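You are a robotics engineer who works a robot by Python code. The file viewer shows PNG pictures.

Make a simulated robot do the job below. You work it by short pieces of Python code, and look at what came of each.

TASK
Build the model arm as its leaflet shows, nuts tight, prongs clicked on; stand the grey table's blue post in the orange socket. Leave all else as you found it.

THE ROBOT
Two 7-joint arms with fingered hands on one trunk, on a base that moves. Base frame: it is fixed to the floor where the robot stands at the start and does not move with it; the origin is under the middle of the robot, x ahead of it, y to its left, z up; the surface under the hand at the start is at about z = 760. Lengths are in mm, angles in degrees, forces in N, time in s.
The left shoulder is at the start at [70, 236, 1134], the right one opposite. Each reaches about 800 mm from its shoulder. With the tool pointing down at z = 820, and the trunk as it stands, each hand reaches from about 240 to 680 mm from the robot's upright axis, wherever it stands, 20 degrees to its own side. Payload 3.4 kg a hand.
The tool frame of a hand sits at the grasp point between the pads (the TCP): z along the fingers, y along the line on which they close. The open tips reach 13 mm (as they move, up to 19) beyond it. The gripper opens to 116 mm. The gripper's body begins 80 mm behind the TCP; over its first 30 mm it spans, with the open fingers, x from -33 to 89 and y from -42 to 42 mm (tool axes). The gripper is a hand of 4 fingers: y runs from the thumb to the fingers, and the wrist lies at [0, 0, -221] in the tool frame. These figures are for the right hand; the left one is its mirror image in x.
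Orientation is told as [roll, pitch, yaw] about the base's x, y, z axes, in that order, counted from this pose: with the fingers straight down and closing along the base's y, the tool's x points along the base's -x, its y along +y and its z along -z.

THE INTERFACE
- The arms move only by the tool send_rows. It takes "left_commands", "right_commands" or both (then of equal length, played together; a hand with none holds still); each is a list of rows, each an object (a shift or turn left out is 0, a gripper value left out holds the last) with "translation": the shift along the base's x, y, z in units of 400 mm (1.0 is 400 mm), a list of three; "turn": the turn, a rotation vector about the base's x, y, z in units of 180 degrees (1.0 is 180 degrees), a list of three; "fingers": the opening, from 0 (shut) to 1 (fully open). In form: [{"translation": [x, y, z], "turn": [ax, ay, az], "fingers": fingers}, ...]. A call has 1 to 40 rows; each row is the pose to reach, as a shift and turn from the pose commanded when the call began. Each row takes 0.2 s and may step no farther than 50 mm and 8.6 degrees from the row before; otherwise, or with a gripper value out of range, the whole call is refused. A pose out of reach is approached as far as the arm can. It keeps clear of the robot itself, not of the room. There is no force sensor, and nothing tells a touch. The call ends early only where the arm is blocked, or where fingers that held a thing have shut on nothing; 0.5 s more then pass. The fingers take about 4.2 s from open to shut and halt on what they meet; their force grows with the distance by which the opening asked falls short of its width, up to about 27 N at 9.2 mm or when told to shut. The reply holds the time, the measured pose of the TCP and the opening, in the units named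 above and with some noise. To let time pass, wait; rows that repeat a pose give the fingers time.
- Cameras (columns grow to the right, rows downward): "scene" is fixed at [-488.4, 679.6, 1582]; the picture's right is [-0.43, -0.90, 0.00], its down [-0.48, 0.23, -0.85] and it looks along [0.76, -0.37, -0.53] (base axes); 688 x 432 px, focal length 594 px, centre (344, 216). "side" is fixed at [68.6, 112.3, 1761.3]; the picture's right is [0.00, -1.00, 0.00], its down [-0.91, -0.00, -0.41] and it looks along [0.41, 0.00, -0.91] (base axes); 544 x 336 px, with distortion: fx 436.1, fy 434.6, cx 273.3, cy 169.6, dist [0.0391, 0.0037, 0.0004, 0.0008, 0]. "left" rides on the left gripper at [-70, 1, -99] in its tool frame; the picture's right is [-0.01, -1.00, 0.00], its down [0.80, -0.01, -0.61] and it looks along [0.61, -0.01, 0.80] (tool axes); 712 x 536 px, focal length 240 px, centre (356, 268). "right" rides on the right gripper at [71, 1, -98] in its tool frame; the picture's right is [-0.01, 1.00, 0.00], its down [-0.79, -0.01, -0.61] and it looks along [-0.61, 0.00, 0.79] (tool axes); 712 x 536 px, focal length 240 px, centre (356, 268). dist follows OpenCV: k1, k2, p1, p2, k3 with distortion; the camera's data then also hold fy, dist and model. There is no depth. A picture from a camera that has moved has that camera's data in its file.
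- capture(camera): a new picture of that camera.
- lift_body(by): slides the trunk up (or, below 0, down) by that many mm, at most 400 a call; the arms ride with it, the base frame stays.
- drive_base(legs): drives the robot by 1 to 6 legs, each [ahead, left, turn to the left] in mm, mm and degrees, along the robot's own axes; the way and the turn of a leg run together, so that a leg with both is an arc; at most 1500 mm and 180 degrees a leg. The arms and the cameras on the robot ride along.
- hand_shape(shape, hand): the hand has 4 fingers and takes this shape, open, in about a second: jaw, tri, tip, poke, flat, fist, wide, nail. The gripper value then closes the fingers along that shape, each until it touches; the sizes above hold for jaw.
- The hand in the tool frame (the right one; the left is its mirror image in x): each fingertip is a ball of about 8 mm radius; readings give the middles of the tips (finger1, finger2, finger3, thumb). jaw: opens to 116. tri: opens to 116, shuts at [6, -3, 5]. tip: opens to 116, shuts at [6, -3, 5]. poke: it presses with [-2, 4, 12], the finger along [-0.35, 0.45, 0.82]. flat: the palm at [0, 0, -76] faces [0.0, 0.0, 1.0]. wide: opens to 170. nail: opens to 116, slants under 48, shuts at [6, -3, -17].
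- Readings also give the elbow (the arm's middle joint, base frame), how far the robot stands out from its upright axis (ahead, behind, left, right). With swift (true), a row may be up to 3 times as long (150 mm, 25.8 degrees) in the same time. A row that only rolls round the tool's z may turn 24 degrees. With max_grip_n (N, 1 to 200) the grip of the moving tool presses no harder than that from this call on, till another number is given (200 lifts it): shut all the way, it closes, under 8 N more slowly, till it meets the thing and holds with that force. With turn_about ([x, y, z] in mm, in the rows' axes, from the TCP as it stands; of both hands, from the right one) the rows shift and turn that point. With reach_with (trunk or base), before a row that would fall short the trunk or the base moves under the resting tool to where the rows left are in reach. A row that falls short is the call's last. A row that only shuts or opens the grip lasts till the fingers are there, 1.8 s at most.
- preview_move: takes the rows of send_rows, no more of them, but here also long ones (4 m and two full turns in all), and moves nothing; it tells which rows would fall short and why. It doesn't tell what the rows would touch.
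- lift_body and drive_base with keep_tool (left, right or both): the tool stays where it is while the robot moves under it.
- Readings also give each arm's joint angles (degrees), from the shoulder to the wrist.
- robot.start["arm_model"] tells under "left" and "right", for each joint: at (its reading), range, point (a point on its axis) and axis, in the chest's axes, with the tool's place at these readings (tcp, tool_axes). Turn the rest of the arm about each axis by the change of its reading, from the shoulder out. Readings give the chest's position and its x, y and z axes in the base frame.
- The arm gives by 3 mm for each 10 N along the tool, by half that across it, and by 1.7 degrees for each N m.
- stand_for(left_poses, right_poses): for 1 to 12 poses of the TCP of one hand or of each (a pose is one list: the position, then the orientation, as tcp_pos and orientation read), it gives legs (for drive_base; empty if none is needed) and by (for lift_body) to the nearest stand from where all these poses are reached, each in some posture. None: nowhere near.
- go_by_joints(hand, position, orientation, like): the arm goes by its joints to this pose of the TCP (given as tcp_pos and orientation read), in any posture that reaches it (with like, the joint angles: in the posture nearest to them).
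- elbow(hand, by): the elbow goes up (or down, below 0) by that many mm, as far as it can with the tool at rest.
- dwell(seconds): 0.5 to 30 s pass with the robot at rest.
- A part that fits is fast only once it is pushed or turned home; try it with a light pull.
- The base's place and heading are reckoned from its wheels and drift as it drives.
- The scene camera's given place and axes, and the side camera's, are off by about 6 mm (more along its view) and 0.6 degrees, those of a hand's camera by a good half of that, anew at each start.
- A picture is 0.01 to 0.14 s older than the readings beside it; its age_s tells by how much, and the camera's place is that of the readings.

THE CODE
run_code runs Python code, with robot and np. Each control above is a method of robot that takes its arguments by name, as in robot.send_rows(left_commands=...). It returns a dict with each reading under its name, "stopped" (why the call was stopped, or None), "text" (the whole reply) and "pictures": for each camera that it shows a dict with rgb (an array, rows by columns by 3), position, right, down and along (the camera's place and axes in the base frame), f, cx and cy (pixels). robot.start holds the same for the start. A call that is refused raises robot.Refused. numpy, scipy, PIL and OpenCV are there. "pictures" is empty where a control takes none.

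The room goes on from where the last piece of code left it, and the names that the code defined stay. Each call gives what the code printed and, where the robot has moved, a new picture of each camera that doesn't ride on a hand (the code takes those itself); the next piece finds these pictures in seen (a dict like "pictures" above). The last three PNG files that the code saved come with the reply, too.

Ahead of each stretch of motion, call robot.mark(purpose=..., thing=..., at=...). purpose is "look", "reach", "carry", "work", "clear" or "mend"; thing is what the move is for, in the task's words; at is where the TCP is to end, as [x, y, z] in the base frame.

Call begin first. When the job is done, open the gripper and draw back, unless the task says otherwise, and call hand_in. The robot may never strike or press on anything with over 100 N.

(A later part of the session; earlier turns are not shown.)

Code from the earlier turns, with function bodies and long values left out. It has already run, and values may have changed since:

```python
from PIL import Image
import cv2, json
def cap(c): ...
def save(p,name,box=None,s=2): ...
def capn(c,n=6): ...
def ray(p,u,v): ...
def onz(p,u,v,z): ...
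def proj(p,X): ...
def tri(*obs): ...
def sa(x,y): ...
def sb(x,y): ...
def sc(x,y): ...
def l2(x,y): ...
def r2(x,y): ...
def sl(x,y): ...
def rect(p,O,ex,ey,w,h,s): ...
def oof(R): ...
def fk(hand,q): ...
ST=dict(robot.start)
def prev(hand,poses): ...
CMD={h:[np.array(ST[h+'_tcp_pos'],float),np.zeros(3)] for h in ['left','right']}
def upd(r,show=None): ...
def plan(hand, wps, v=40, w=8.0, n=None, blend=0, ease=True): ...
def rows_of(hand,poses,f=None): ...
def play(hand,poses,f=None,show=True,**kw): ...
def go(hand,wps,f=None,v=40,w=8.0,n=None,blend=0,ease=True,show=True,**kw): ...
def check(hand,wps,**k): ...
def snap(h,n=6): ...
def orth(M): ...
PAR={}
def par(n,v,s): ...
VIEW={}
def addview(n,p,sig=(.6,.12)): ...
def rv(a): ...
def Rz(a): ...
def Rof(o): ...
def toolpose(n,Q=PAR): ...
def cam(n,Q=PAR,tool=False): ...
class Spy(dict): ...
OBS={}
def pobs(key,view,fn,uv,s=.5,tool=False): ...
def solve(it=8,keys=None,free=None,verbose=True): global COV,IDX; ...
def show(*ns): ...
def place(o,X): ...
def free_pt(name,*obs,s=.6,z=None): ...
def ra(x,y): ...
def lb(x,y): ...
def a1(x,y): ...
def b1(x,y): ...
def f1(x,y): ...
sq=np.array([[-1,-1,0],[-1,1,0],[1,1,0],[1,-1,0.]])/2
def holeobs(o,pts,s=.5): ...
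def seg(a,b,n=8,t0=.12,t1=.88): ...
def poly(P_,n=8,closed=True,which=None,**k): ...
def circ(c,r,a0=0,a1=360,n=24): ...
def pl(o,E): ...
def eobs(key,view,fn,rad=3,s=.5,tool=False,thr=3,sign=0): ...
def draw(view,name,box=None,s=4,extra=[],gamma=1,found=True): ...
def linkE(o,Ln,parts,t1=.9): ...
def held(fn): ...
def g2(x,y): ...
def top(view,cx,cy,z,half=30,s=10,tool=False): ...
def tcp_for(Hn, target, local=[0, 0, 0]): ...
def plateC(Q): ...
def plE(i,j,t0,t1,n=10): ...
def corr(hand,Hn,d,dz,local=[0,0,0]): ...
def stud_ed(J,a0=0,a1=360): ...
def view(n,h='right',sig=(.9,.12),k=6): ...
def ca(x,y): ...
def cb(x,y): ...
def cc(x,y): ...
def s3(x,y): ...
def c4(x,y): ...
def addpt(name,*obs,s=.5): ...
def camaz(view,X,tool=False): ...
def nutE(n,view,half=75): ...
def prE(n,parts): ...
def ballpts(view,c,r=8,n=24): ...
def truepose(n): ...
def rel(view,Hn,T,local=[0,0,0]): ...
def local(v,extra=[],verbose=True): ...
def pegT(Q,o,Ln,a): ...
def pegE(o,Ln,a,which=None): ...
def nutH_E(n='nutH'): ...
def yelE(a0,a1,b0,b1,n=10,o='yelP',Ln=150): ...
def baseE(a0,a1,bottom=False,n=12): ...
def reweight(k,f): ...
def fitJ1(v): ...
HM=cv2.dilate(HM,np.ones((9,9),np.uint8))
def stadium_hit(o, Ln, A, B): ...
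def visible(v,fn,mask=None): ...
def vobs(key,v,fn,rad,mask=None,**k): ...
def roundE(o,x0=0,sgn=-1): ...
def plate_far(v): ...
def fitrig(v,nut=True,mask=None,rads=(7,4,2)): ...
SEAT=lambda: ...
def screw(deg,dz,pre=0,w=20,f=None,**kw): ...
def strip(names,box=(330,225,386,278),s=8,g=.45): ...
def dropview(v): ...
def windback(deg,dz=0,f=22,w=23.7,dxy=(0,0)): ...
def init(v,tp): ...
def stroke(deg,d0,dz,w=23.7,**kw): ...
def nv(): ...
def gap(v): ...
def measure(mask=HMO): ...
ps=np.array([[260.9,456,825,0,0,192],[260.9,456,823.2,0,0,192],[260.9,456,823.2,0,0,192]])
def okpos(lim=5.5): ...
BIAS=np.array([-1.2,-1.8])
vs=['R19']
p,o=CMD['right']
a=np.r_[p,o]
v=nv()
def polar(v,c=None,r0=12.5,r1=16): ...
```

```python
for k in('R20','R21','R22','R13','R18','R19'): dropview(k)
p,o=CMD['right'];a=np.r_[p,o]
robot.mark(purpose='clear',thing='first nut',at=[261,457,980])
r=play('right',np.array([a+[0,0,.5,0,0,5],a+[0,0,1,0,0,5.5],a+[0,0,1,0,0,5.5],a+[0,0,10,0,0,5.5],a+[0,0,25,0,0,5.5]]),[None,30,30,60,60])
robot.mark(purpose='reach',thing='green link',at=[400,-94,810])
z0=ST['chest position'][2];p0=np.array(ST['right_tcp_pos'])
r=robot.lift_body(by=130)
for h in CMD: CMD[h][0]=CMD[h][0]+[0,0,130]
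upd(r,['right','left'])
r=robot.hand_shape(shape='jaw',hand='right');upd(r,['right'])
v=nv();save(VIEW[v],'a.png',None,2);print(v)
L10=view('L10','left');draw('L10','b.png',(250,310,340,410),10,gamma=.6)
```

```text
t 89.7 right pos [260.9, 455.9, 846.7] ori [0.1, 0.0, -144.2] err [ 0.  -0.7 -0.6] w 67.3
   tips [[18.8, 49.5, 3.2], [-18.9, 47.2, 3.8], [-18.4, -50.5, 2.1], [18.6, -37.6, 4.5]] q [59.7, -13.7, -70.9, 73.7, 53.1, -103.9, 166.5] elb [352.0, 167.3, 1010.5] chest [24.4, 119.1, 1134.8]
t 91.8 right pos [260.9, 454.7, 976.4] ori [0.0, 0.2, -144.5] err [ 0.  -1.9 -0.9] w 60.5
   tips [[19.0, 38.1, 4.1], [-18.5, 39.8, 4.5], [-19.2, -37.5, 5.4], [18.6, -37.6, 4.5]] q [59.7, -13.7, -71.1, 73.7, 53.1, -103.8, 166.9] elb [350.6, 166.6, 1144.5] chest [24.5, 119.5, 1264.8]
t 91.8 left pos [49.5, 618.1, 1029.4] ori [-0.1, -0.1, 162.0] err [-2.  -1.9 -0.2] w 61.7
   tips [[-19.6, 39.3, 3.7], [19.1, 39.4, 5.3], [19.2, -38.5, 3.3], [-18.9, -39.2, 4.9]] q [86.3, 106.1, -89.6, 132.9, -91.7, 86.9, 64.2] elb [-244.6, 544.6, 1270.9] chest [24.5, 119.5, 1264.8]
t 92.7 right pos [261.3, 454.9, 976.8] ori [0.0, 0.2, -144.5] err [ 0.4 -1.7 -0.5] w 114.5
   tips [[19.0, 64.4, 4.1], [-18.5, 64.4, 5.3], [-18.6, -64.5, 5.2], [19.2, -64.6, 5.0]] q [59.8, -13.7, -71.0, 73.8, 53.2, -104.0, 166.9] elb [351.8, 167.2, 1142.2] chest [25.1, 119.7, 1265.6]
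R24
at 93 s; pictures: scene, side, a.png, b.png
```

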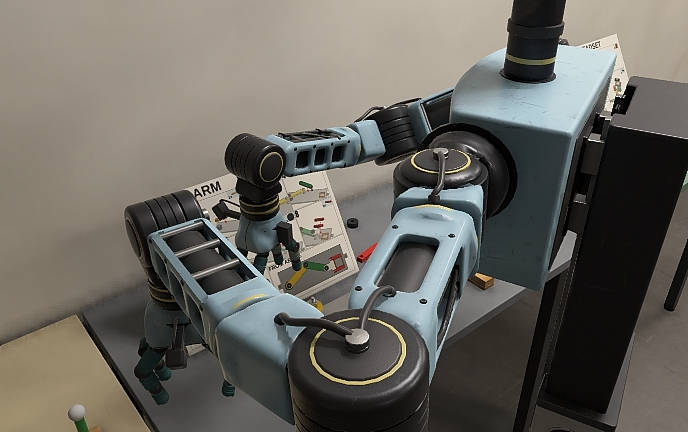

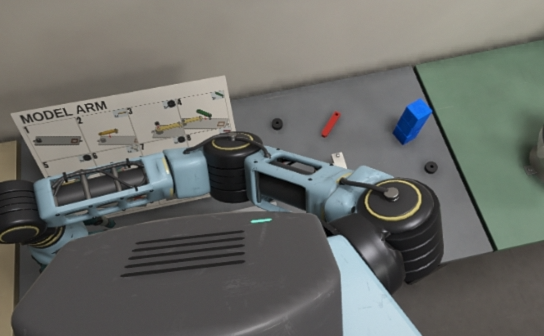

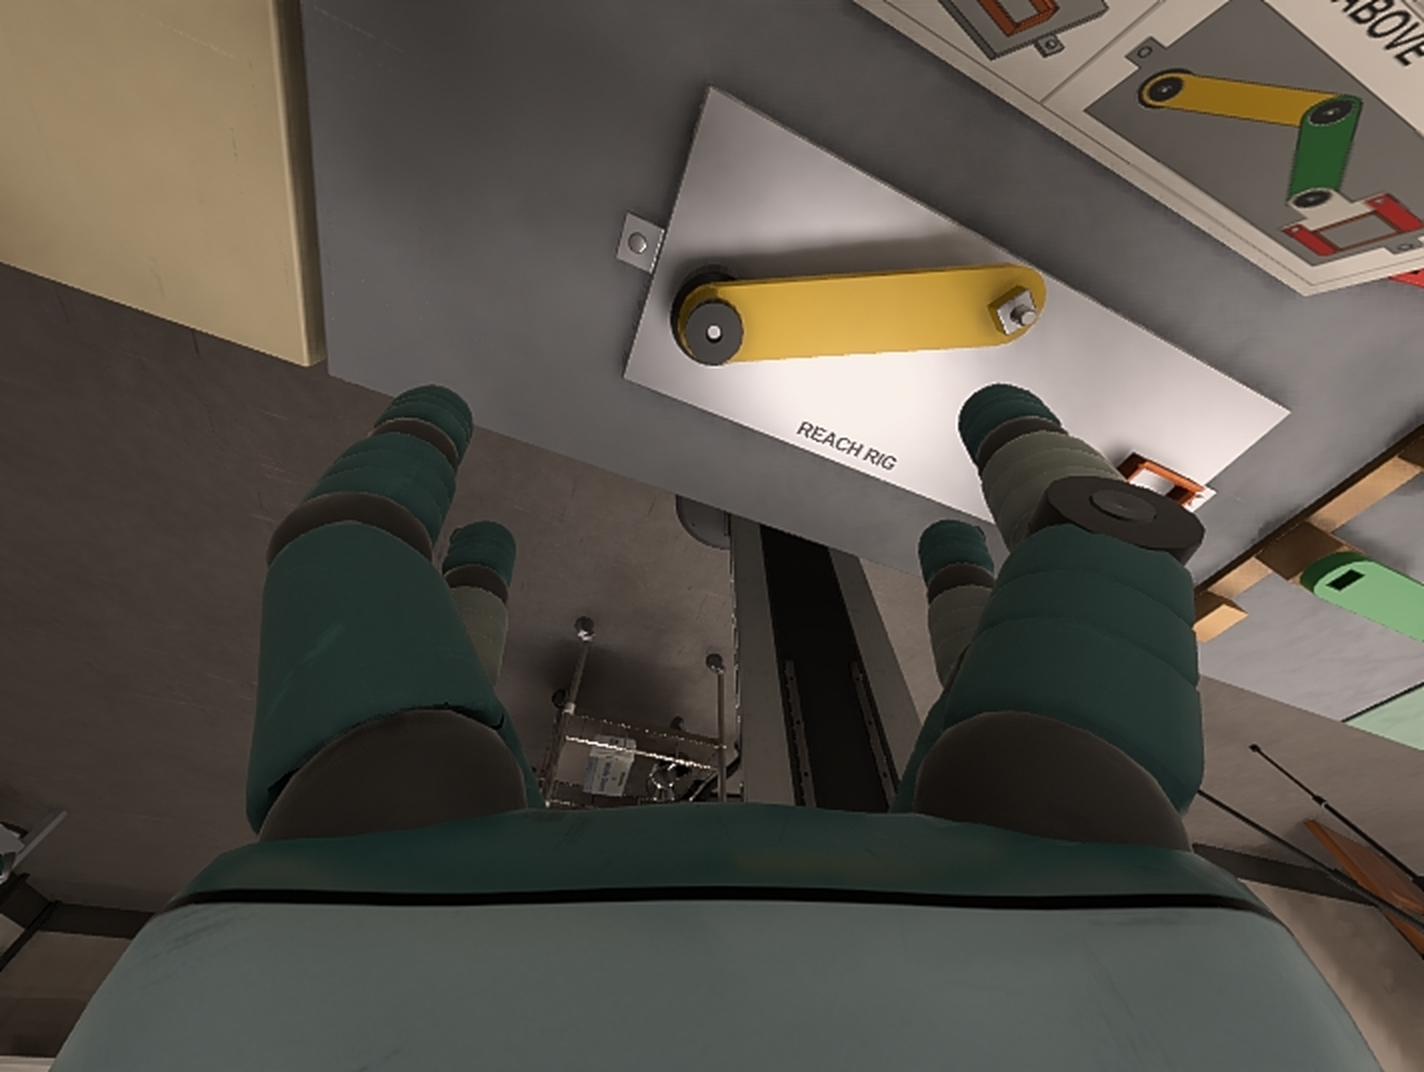

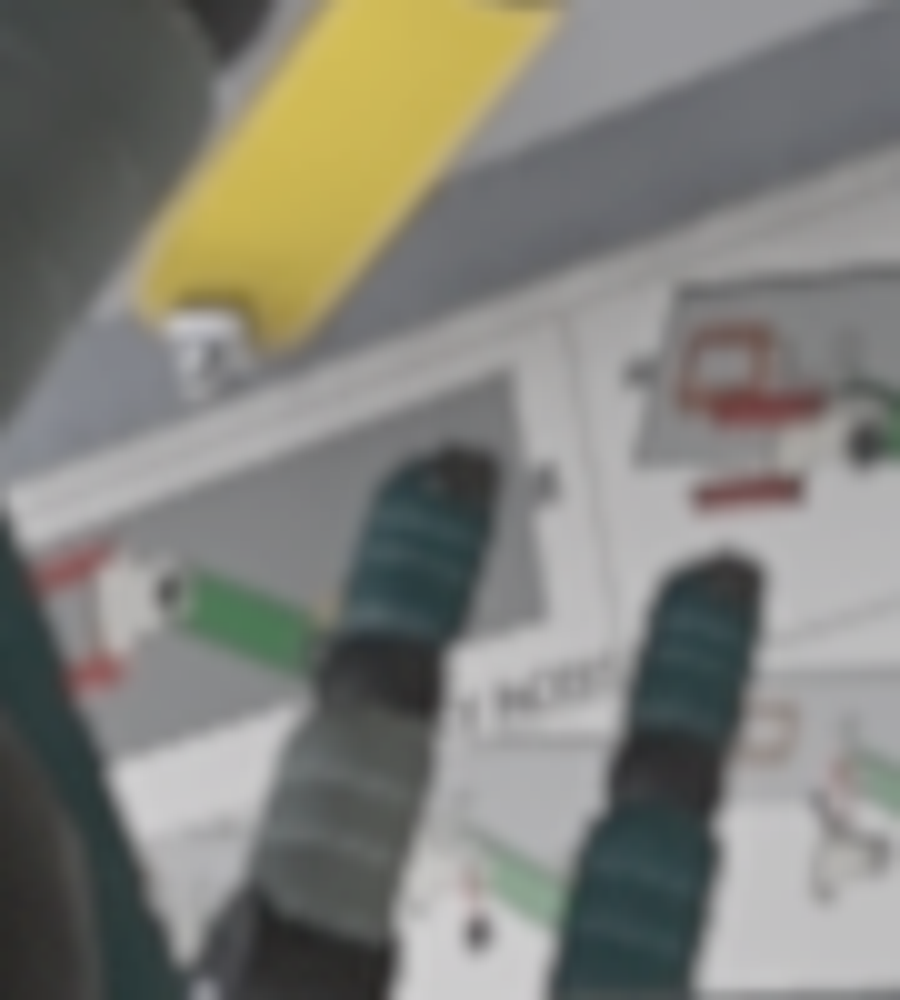

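```python
HMW=np.zeros((536,712),np.uint8)
for P_ in ([(430,375),(370,420),(260,540),(240,840),(40,1072),(1390,1072),(1200,840),(1215,520),(1060,400),(1000,375),(950,410),(975,500),(915,520),(885,800),(550,800),(525,520),(460,505),(482,410)],):
    cv2.fillPoly(HMW,[(np.array(P_)/2).astype(np.int32)],1)
HMW=cv2.dilate(HMW,np.ones((7,7),np.uint8))
v='R24';par('yelQ',PAR['yelP']*[1,1,1,1,0,0],[.4,.4,.2,1.5,.15,.1])
addpt('screw2',(VIEW[v],638/2,242/2));pobs('ys',v,lambda Q:place(Q['yelQ'],[Q['Ly'][0],0,Q['studh'][0]]),[1027/2,317/2],.6);pobs('js',v,lambda Q:place(Q['J1'],[0,0,Q['studh'][0]]),[713.5/2,331.5/2],.5)
local(v,['yelQ'])
for rad in(3,2):
    for i,j in plate_far(v): vobs('p%d%d'%(i,j),v,plE(i,j,.03,.97,12 if i+j in(1,5) else 30),rad,HMW,s=1.2)
    vobs('y',v,yelE(.15,.97,.15,.97,18,'yelQ',150),rad,HMW);local(v,['yelQ'])
show('yelQ','v_R24');print(pegT(PAR,'yelQ','Ly','ay'))
off=CMD['right'][0]-truepose(v)[0];print(off)
g=place(PAR['grn'],[68,0,0])[0]+[-.8,-.5,0]
wp=[[415,150,915,-110],[g[0]+4,g[1]+10,875,-79],[g[0],g[1],852,-77.5]]
if check('right',wp,v=42,blend=70):
    go('right',wp,f=58,v=42,blend=70)
    v=nv();print(v);draw(v,'a.png',None,2,gamma=.8,extra=[(linkE('grn','Lg','hlr')(PAR)[:,0],False)])
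```

```text
rms {}
rms {('R24', 'screw2'): 1.5, ('R24', 'js'): 1.4}
rms {('R24', 'screw2'): 1.4, ('R24', 'js'): 1.4}
yelQ [262.59 456.21 806.49 -51.48   0.02   0.02] +- [0.28 0.32 0.2  0.13 0.15 0.1 ]
v_R24 [ 262.09  455.76  977.44   -0.07    0.22 -144.52] +- [0.41 0.38 0.48 0.09 0.1  0.06]
[ 356.    338.84  806.44 -106.28]
[-2.8  -0.07 -0.54]
16 rows: every row is in reach
t 97.0 right pos [400.3, -96.2, 850.6] ori [-0.1, 0.0, -77.5] err [ 0.56 -1.15 -1.4 ] w 58.3
   tips [[19.1, 36.8, 5.2], [-18.7, 37.1, 4.8], [-18.5, -37.4, 4.7], [18.7, -37.0, 4.8]] q [25.9, 108.2, -84.7, 136.0, 53.1, -40.3, 68.7] elb [350.8, -272.4, 1318.5] chest [26.3, 118.1, 1263.3]
R25
at 97 s; pictures: scene, side, a.png
```

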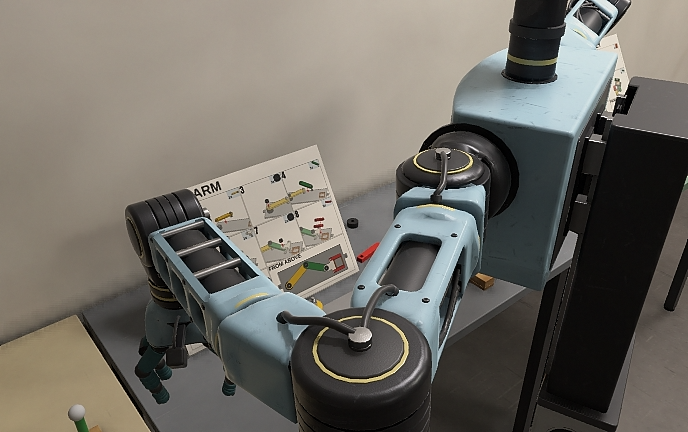

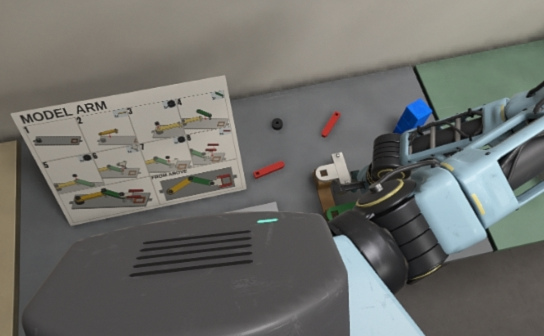

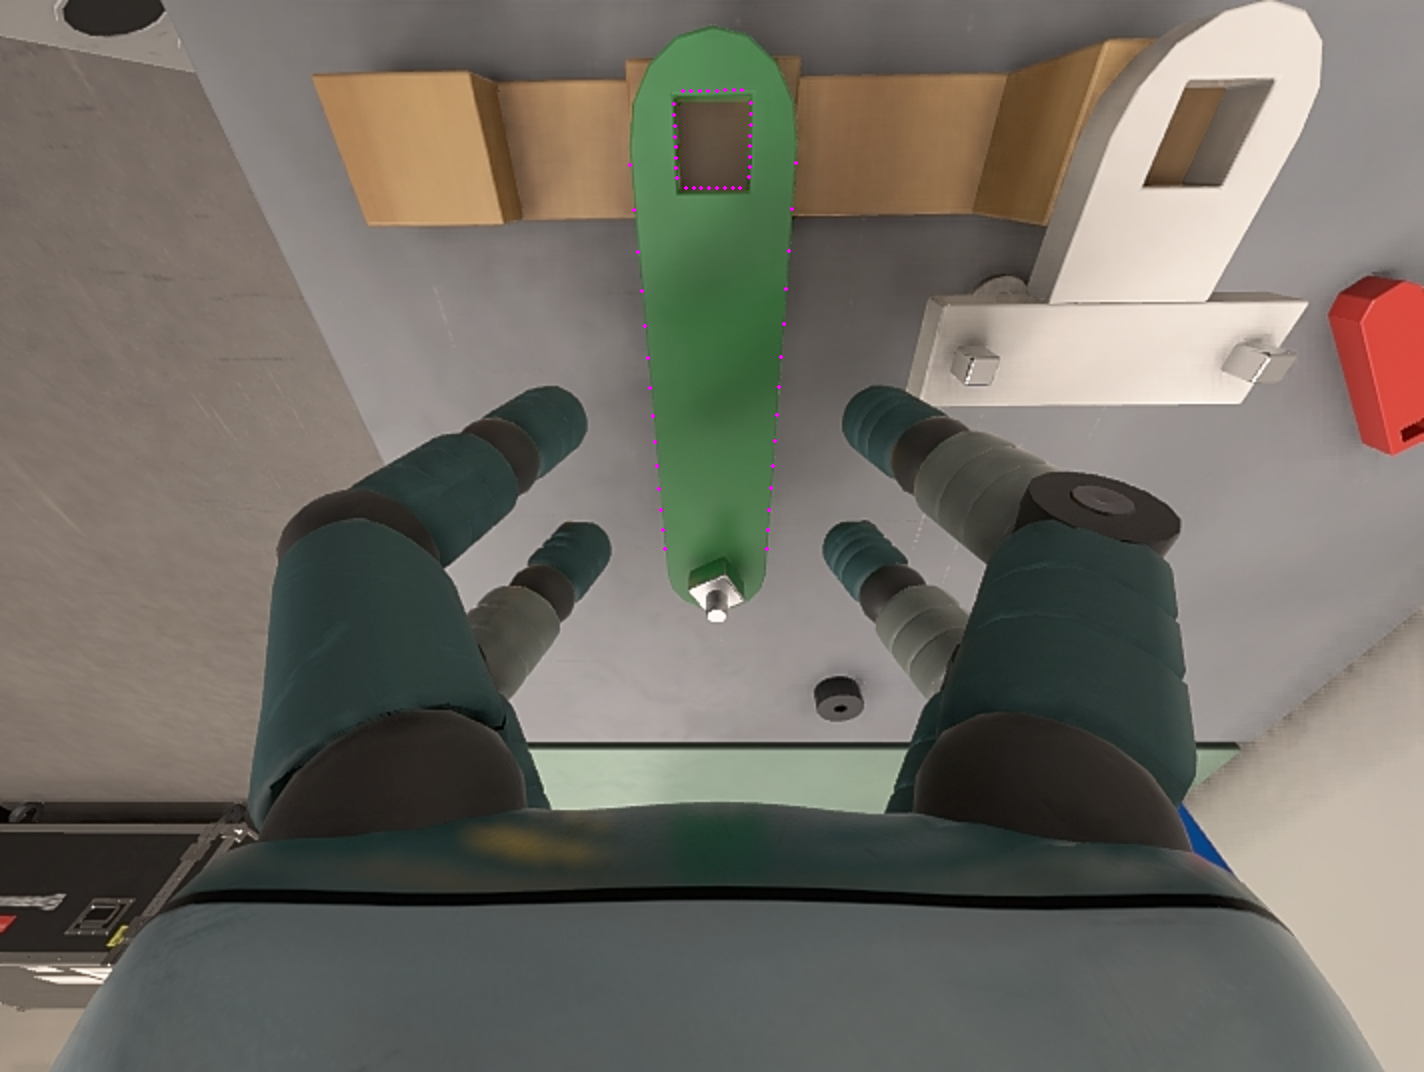

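```python
v='R25';V=VIEW[v]
par('wdm',[34,58,46,46,36,8,7],[3,3,3,3,3,2,1.5]) # bar x0,x1,half length; peg x,y,height,size
def wbar(Q): d=Q['wdm'];return np.array([[d[0],-d[2],0],[d[1],-d[2],0],[d[1],d[2],0],[d[0],d[2],0]])
def wpegs(Q): d=Q['wdm'];return np.array([[d[3],-d[4],d[5]],[d[3],d[4],d[5]]])
holeobs('wh',[(V,1186/2,80/2),(V,1277/2,78/2),(V,1222/2,186/2),(V,1142/2,187/2)],.5)
pobs('wb',v,lambda Q:place(Q['wh'],wbar(Q)[[0,2,3]]),np.array([[944,306],[1241,403],[1308,300]])/2,.7)
pobs('wp',v,lambda Q:place(Q['wh'],wpegs(Q)),np.array([[983,372],[1277,369]])/2,.5)
pobs('wb','R1',lambda Q:place(Q['wh'],wbar(Q)[[2,3]]),[cb(171,665)[1:],cb(414,775)[1:]],.5);pobs('wp','R1',lambda Q:place(Q['wh'],wpegs(Q)[1]),cb(277,617)[1:],.4)
pobs('wb','L',lambda Q:place(Q['wh'],wbar(Q)),[lb(919,567)[1:],lb(1031,546)[1:],lb(1048,119)[1:],lb(914,148)[1:]],.5);pobs('wp','L',lambda Q:place(Q['wh'],wpegs(Q)),[lb(986,531)[1:],lb(990,192)[1:]],.4)
pobs('wp','L1',lambda Q:place(Q['wh'],wpegs(Q)[0]),f1(1258,379)[1:],.5);pobs('wp','R',lambda Q:place(Q['wh'],wpegs(Q)[0]),ra(791,1231)[1:],.5)
addpt('nut1',(V,840/2,709/2));pobs('gs',v,lambda Q:place(Q['grn'],[Q['Lg'][0],0,Q['studh'][0]]),[716/2,616/2],.5)
OBS[('x','zs')]=lambda Q:np.array([Q['grn'][2]-Q['yel'][2]-12,Q['wh'][2]-Q['grn'][2]-12])/.3
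for rad in(4,2): eobs('g',v,linkE('grn','Lg','hlr'),rad);local(v)
for k in('R8','R9','R11','R12','R14','R15'): dropview(k)
eobs('gp',v,pegE('grn','Lg','ag'),2)
solve();show('m_right','e2','v_R25','grn','wh','wdm','ag','nut1','ztab')
W_=place(PAR['wh'],wbar(PAR));print((W_-PAR['grn'][:3])@Rz(PAR['grn'][3]))
c=cam(v,PAR,True)
im=rect(c,np.array([19,-10,-80.]),np.array([0,1.,0]),np.array([0,0,1.]),100,100,10)
for k in range(0,1000,100): im[k]=255;im[:,k]=255
Image.fromarray(im).save('a.png')
```

```text
rms {('R25', 'wb'): 6.1, ('R25', 'wp'): 8.9}
rms {('R25', 'wb'): 6.2, ('R25', 'wp'): 8.9}
rms {('L1', 'yelhole'): 1.4, ('S', 'yelstud'): 1.5, ('R', 'grnstud'): 1.8, ('L', 'tc'): 1.4, ('L3', 'peg'): 1.4, ('R1', 'tips'): 1.4, ('R6', 'y'): 1.4, ('R25', 'gp'): 1.3}
m_right [-7.09 -1.08  2.1   0.28  0.16 -0.2 ] +- [0.34 0.32 0.43 0.07 0.09 0.08]
e2 [ 1.32  1.01  0.69 -0.02 -0.02 -0.12] +- [0.48 0.52 0.62 0.07 0.09 0.08]
v_R25 [400.04 -95.36 850.86   0.02  -0.07 -77.54] +- [0.51 0.45 0.52 0.1  0.1  0.08]
grn [385.87 -28.1  809.69 -77.46] +- [0.37 0.38 0.51 0.09]
wh [483.12  -6.21 821.45 -77.35] +- [0.38 0.41 0.53 0.13]
wdm [31.14 56.94 44.05 43.72 35.05 10.34  7.  ] +- [0.19 0.26 0.18 0.15 0.15 0.22 1.5 ]
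ag [25.72] +- [1.46]
nut1 [ 520.55 -278.92  774.21] +- [0.68 0.77 0.64]
ztab [760.38] +- [0.62]
[[ 30.97  55.69  11.75]
 [ 56.78  55.74  11.75]
 [ 56.61 143.83  11.75]
 [ 30.81 143.78  11.75]]
at 97 s; pictures: a.png
```

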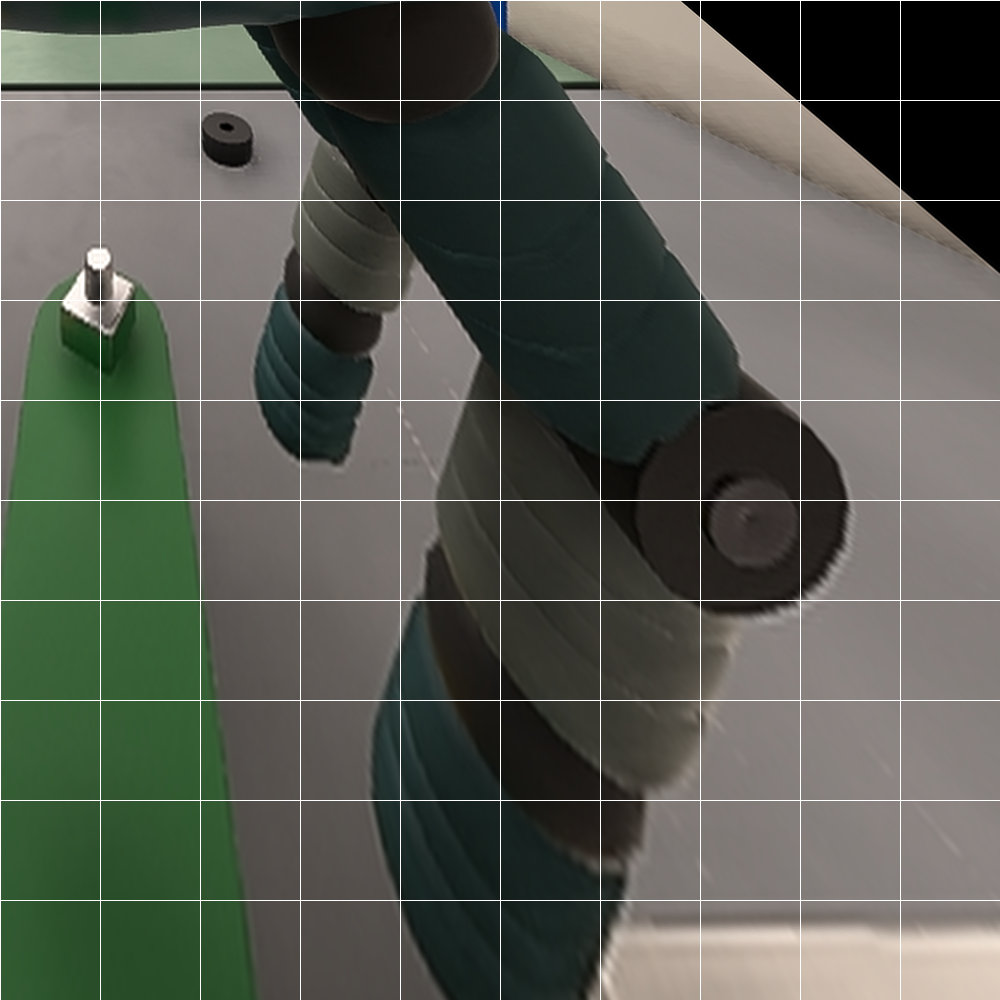

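```python
g=place(PAR['grn'],[68,0,-1])[0];t=CMD['right'][0]+g-truepose('R25')[0];print(t)
robot.mark(purpose='reach',thing='green link',at=t.tolist())
ps=plan('right',[[t[0],t[1],835,-77.4],[t[0],t[1],t[2],-77.4]],v=16,blend=10)
ps=np.vstack([ps,ps[-1]])
r=play('right',ps,[50]*(len(ps)-1)+[24],max_grip_n=18)
v=nv();print(v)
par('grnH',[-68,0,1,0,0,0],[3,3,1.5,2,.7,.7])
def whE(o,parts):
    def fn(Q):
        E=[];w=Q['hw'][0];B=wbar(Q)
        if 'h' in parts:E.append(poly(sq*Q['hole'][0]))
        if 'l' in parts:E.append(seg([0,w,0],[31,w,0],6))
        if 'r' in parts:E.append(seg([0,-w,0],[31,-w,0],6))
        if 'f' in parts:E.append(seg(B[1],B[2],12))
        if 'L' in parts:E.append(seg(B[2],B[3],5))
        if 'R' in parts:E.append(seg(B[0],B[1],5))
        return pl(Q[o],np.concatenate(E))
    return fn
for rad in(7,4,2):
    eobs('gH',v,held(linkE('grnH','Lg','lr',.25)),rad,tool=True);eobs('gHb',v,held(linkE('grnH','Lg','b')),rad,tool=True)
    if rad==2: eobs('gHh',v,held(linkE('grnH','Lg','h')),1.5,tool=True)
    local(v,['grnH'])
show('grnH');draw(v,'a.png',None,2,gamma=.8);draw(v,'b.png',(300,10,420,130),8,gamma=.7)
```

```text
[399.68 -95.1  809.01]
t 99.2 right pos [400.2, -95.4, 809.0] ori [-0.1, 0.0, -77.5] err [ 0.52 -0.3  -0.01] w 35.7
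   tips [[19.2, 23.7, 4.7], [-18.6, 24.3, 4.5], [-19.1, -24.0, 3.4], [19.7, -23.8, 3.5]] q [24.3, 99.8, -87.5, 128.8, 46.4, -38.6, 73.3] elb [367.3, -267.1, 1281.2] chest [26.4, 118.0, 1263.3]
R26
rms {('R26', 'gHb'): 4.5}
rms {('R26', 'gHb'): 3.6}
rms {}
grnH [-68.03   0.32   1.31  -0.06  -0.71   0.18] +- [0.03 0.04 0.14 0.12 0.28 0.2 ]
at 99 s; pictures: scene, side, a.png, b.png
```

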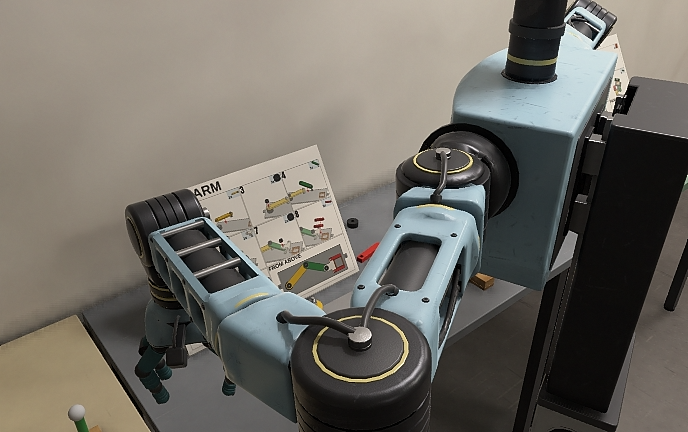

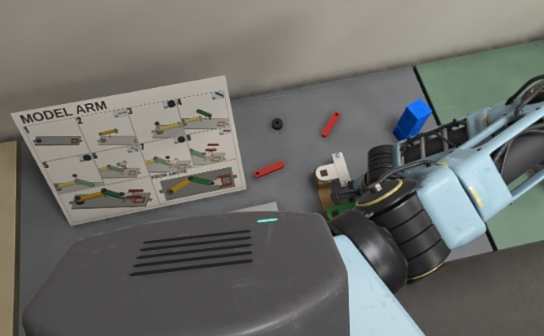

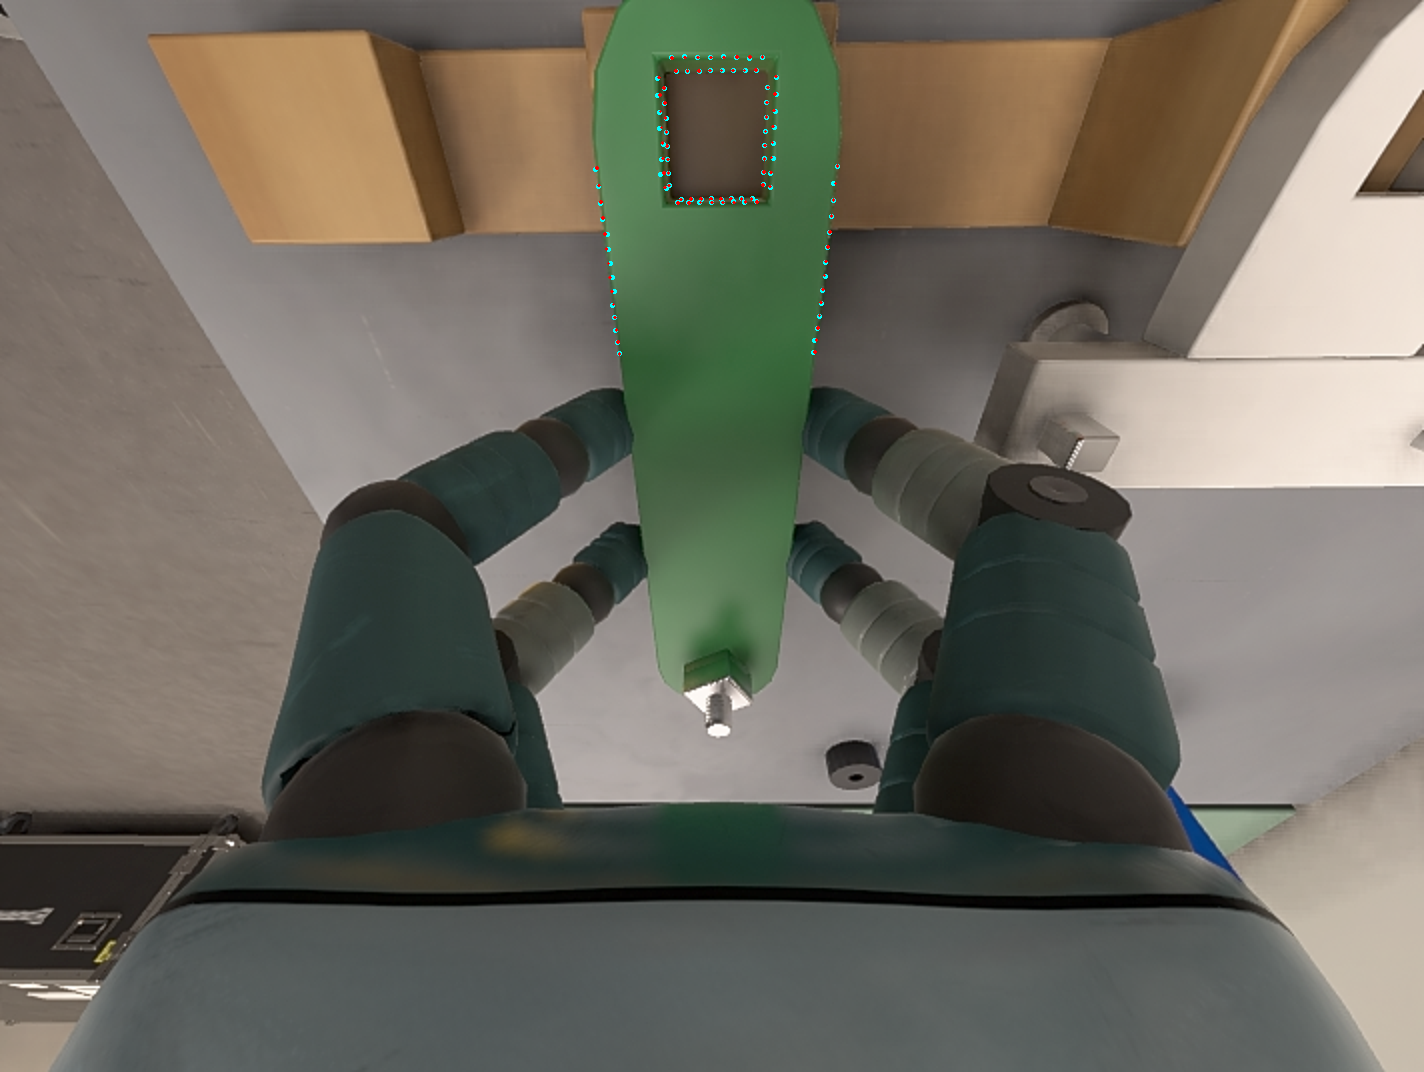

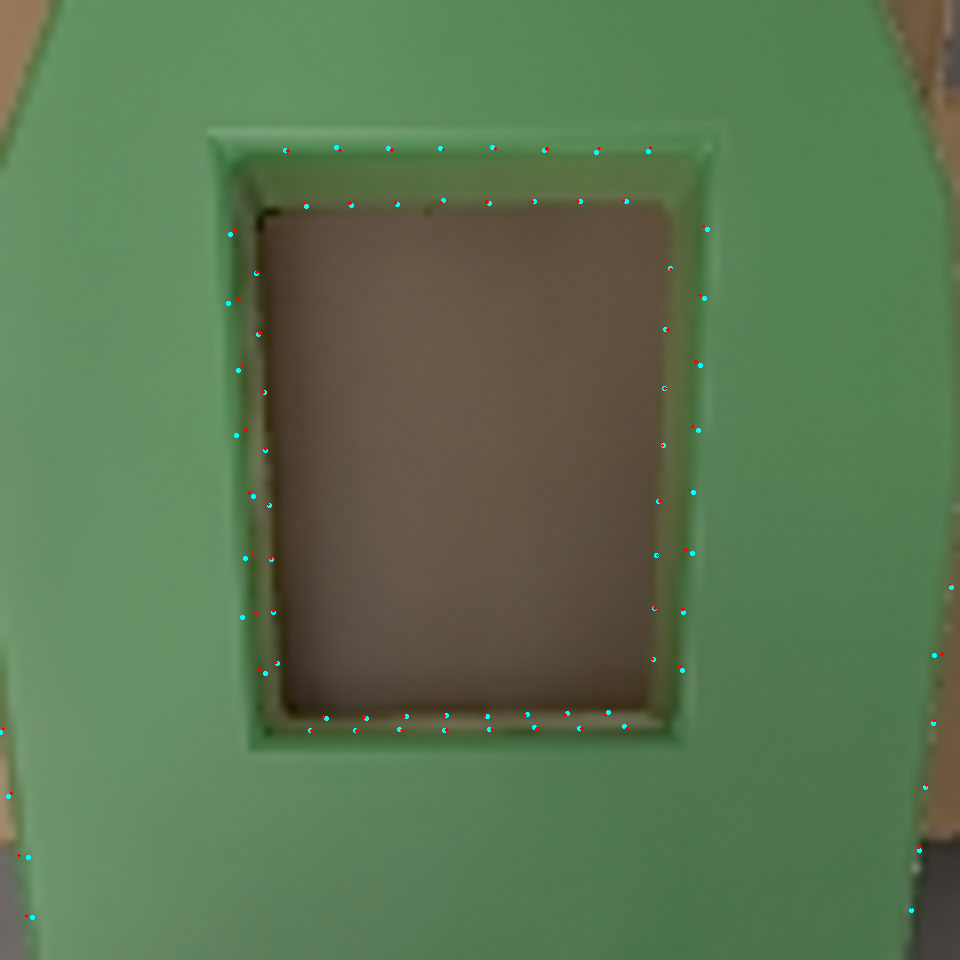

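```python
J2=pegT(PAR,'yelQ','Ly','ay');print(J2)
t=tcp_for('grnH',J2+[0,0,12+27,0])+[-2,-.2,-.4,0];print(t)
p=CMD['right'][0]
wp=[[p[0],p[1],865,-77.4],[390,100,870,-92],[t[0],t[1],866,t[3]],t]
if check('right',wp,blend=30,v=42):
    robot.mark(purpose='carry',thing='green link',at=[t[0],t[1],817])
    go('right',wp,blend=30,v=42)
    v=nv();print(v);draw(v,'a.png',None,2,gamma=.8);draw(v,'b.png',(300,10,420,130),8,gamma=.7,extra=[(pegE('yelQ','Ly','ay')(PAR),False),(held(linkE('grnH','Lg','b'))(PAR),True)])
```

```text
[ 356.09  338.82  806.46 -106.3 ]
[ 334.75  273.4   843.75 -106.24]
12 rows: every row is in reach
t 103.0 right pos [333.5, 271.3, 842.9] ori [0.1, 0.1, -106.4] err [-1.25 -2.1  -0.85] w 35.7
   tips [[19.2, 23.7, 4.7], [-18.6, 24.3, 4.5], [-19.1, -24.0, 3.4], [19.7, -23.8, 3.5]] q [41.2, 27.7, -77.2, 108.7, 45.9, -91.6, 126.4] elb [415.8, -22.9, 1075.2] chest [26.4, 119.0, 1264.1]
R27
at 103 s; pictures: scene, side, a.png, b.png
```

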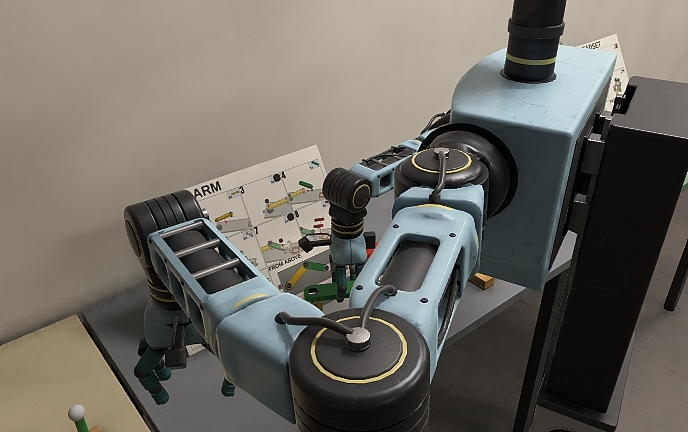

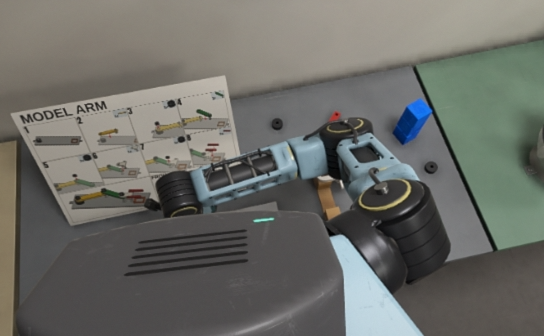

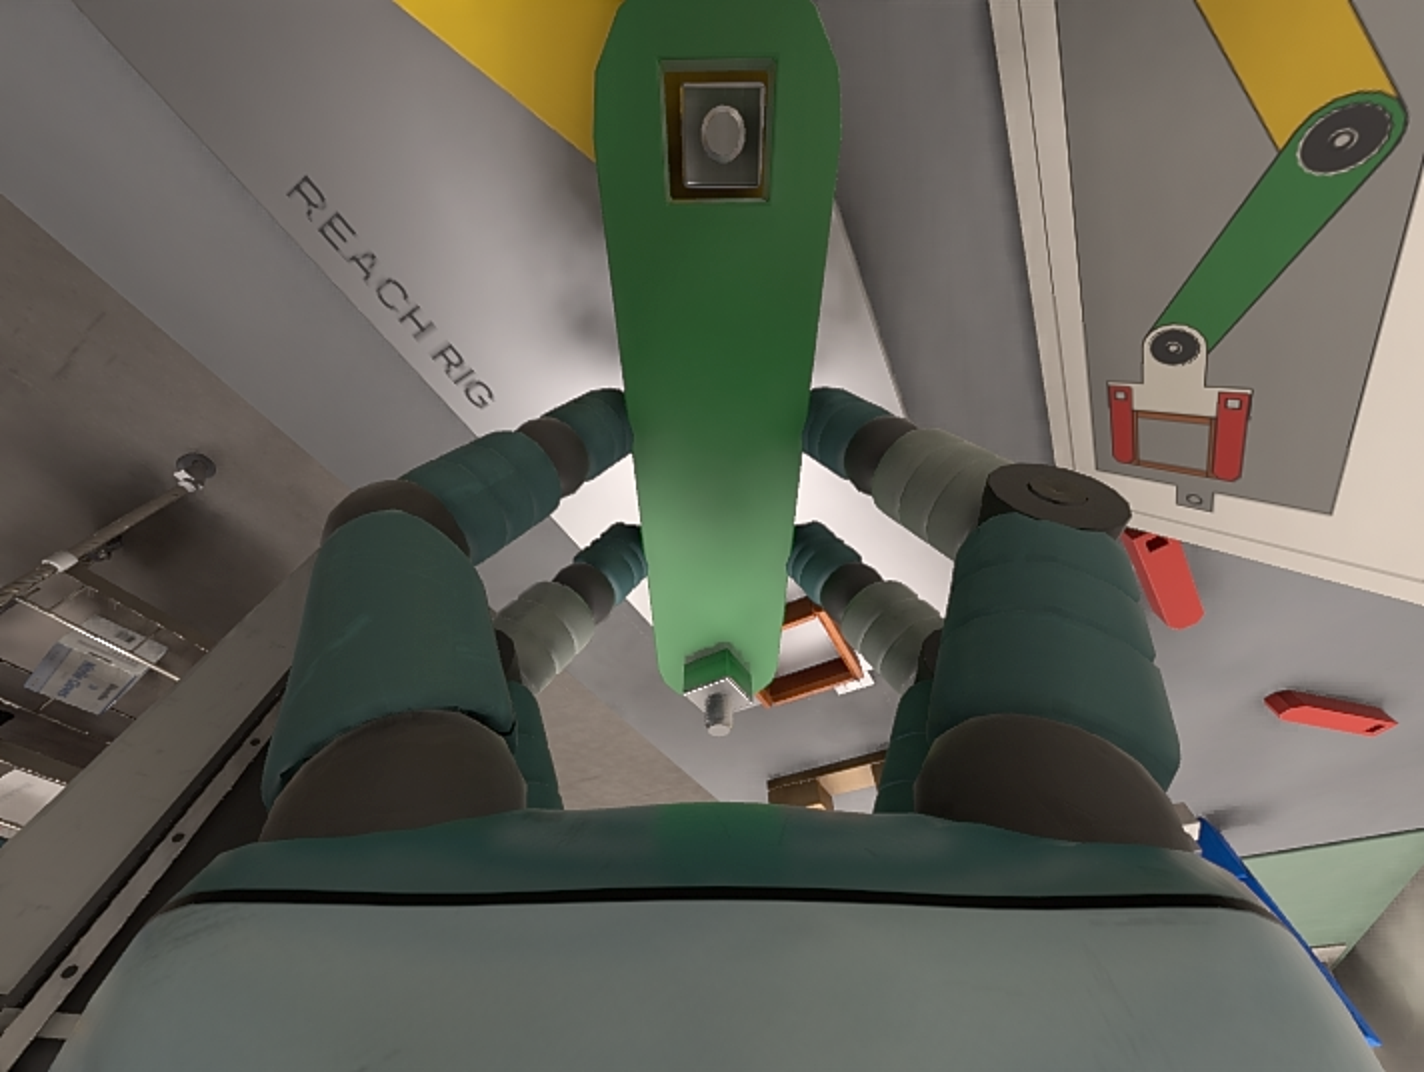

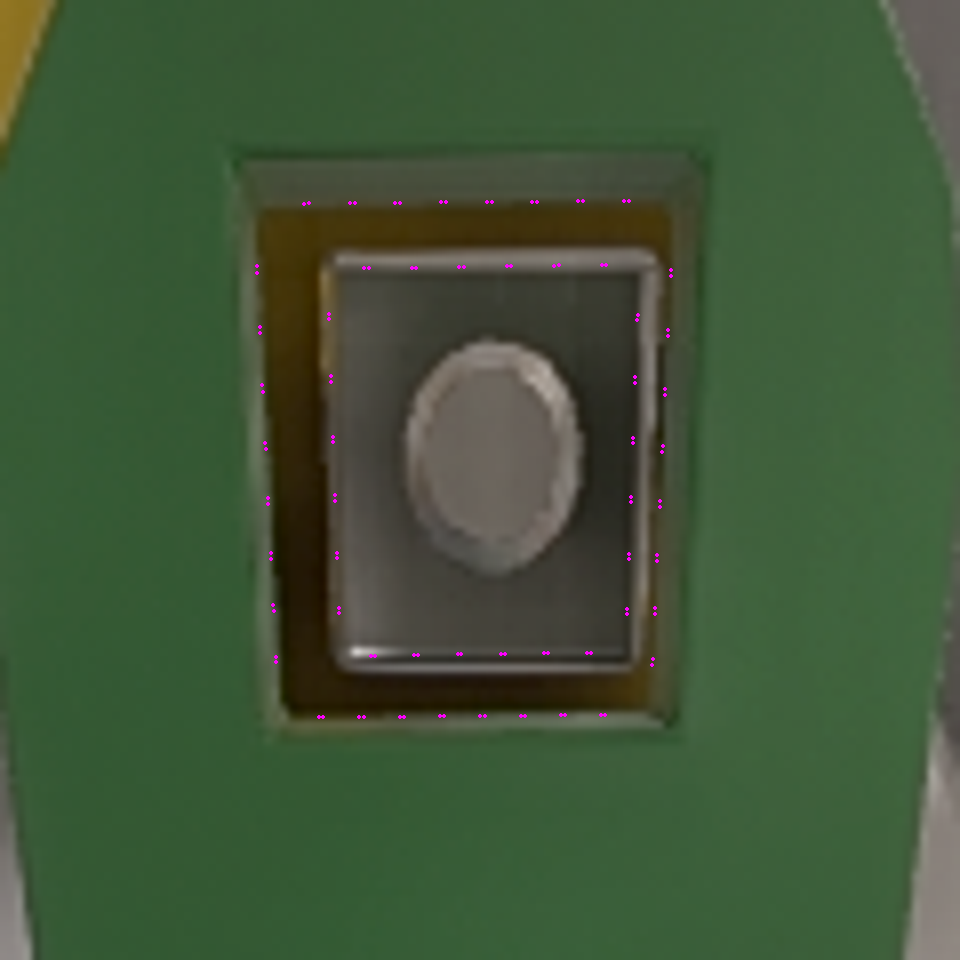

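```python
v='R27';par('J2',J2,[.5,.5,.2,1])
def pegO(J): return lambda Q:pl(Q[J],poly(sq*15.9+[0,0,10.3],6))
pobs('pc',v,lambda Q:place(Q['J2'],sq*15.9+[0,0,10.3]),np.array([[321,252],[660,249],[641,674],[335,672]])/8+[300,10],.5)
pobs('st',v,lambda Q:place(Q['J2'],[0,0,Q['studh'][0]]),np.array([493,459])/8+[300,10],.4)
local(v,['J2']);eobs('y',v,lambda Q:pl(Q['yelQ'],seg([100,-18.9,0],[140,-18.9,0])),3);eobs('p',v,plE(3,1,.3,.6),3,s=1);local(v,['J2'])
d=rel(v,'grnH','J2',[0,0,-12]);print(d,PAR['J2'])
t=corr('right','grnH',d,d[2]+14)
go('right',[t+[0,0,7,0,0,0],t],v=6)
v=nv();print(v);draw(v,'b.png',(300,10,420,130),8,gamma=.7,extra=[(held(linkE('grnH','Lg','b'))(PAR),True),(held(lambda Q:pl(Q['grnH'],circ([0,0,-5.5],4)))(PAR),True)])
```

```text
rms {}
rms {('R27', 'y'): 2.7}
[  1.53   0.43 -26.85  -0.14] [ 355.94  338.86  806.51 -106.59]
t 104.2 right pos [335.5, 272.8, 830.2] ori [0.1, 0.0, -106.4] err [-0.63 -1.07 -0.71] w 35.7
   tips [[19.2, 23.7, 4.7], [-18.6, 24.3, 4.5], [-19.1, -24.0, 3.4], [19.7, -23.8, 3.5]] q [40.4, 27.2, -77.7, 106.3, 44.9, -89.7, 125.3] elb [414.5, -21.7, 1075.7] chest [26.4, 119.0, 1264.1]
R28
at 104 s; pictures: scene, side, b.png
```

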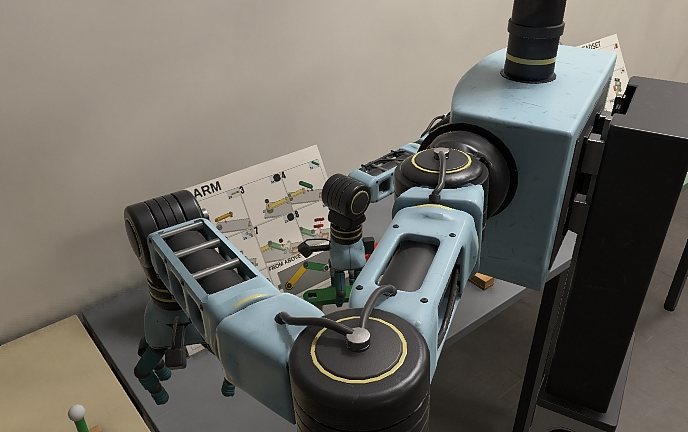

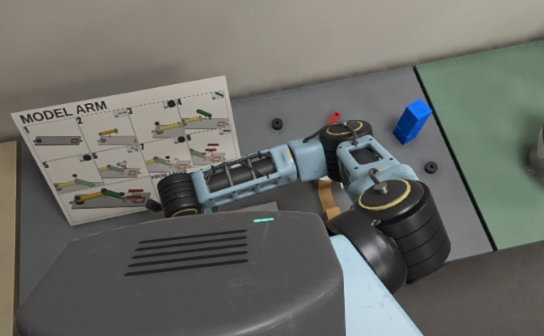

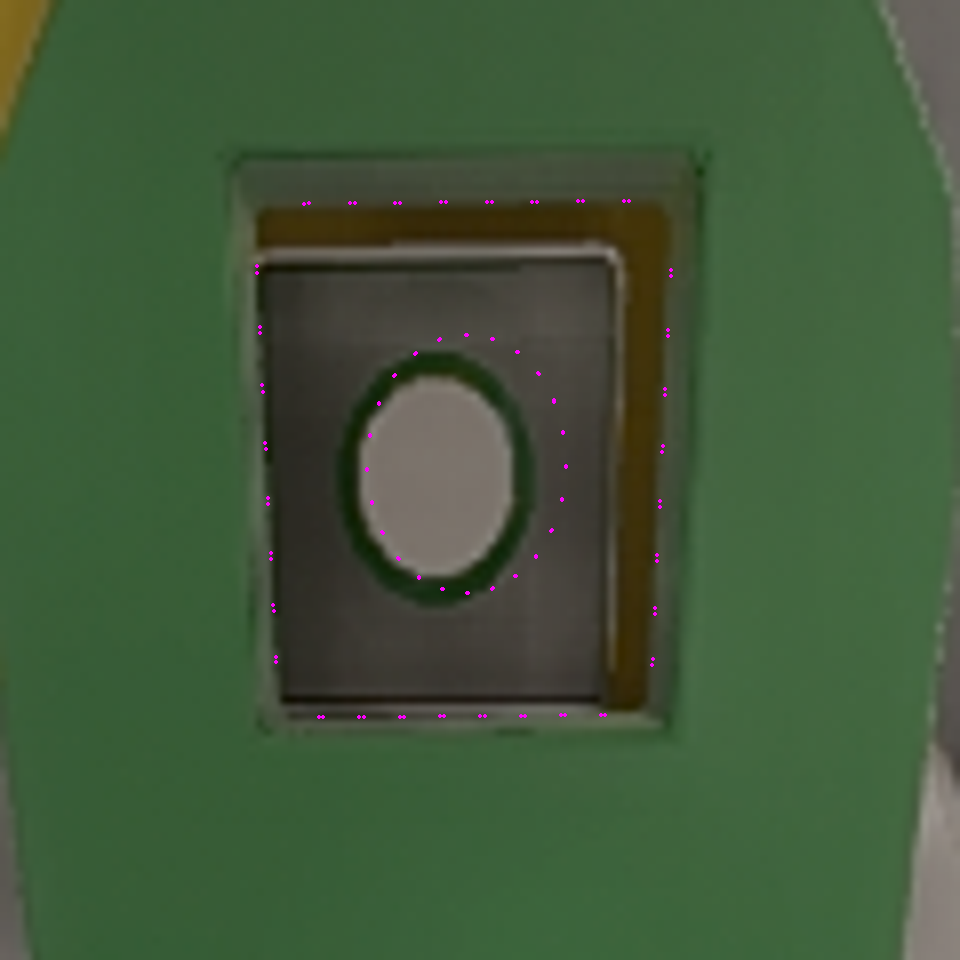

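```python
def studoff(v,Hn,z,uv=None,r=3.2):
    # stud centre against the held part's hole, as a world shift
    c=cam(v,PAR,True);h=place(PAR[Hn],[0,0,z])[0]
    X=h if uv is None else onz(c,uv[0],uv[1],-h[2])*[-1,1,-1]
    par('so',X,[2,2,.01]);par('sr',r,.3)
    for rad in(2.5,1.5,1.2):
        eobs('so',v,held(lambda Q:circ(Q['so'],Q['sr'][0])),rad,tool=True,thr=2);solve(keys=[(v,'so')],free=['so','sr'],verbose=False)
    d=PAR['so']-place(PAR[Hn],[0,0,-11])[0];print('stud r',PAR['sr'],'rms',np.sqrt(np.mean(OBS[(v,'so')](PAR)**2)),'hand',d[:2])
    return np.r_[(Rz(VIEW[v]['cmd'][5])@d)[:2],0,0]
d=studoff('R28','grnH',-5,(300+437/8,10+478/8));print(d)
t=corr('right','grnH',d*.85,-1.5)
play('right',np.array([t]))
v=nv();d=studoff(v,'grnH',-3.5);print(v,d);draw(v,'b.png',(300,10,420,130),8,gamma=.7,extra=[(held(linkE('grnH','Lg','b'))(PAR),True),(held(lambda Q:pl(Q['grnH'],circ([0,0,-4],4)))(PAR),True)])
```

```text
stud r [3.1] rms 0.22697600074669244 hand [ 0.39 -1.17]
[-1.23 -0.05  0.    0.  ]
t 104.6 right pos [334.8, 272.9, 829.2] ori [0.1, 0.1, -106.4] err [-0.28 -0.93 -0.21] w 35.7
   tips [[19.2, 23.7, 4.7], [-18.6, 24.3, 4.5], [-19.1, -24.0, 3.4], [19.7, -23.8, 3.5]] q [40.3, 27.3, -77.8, 106.4, 44.8, -89.6, 125.4] elb [414.2, -23.3, 1070.9] chest [26.5, 119.0, 1264.1]
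stud r [3.33] rms 1.1815328889298051 hand [ 0.12 -0.48]
R29 [-0.49  0.02  0.    0.  ]
at 105 s; pictures: scene, side, b.png
```

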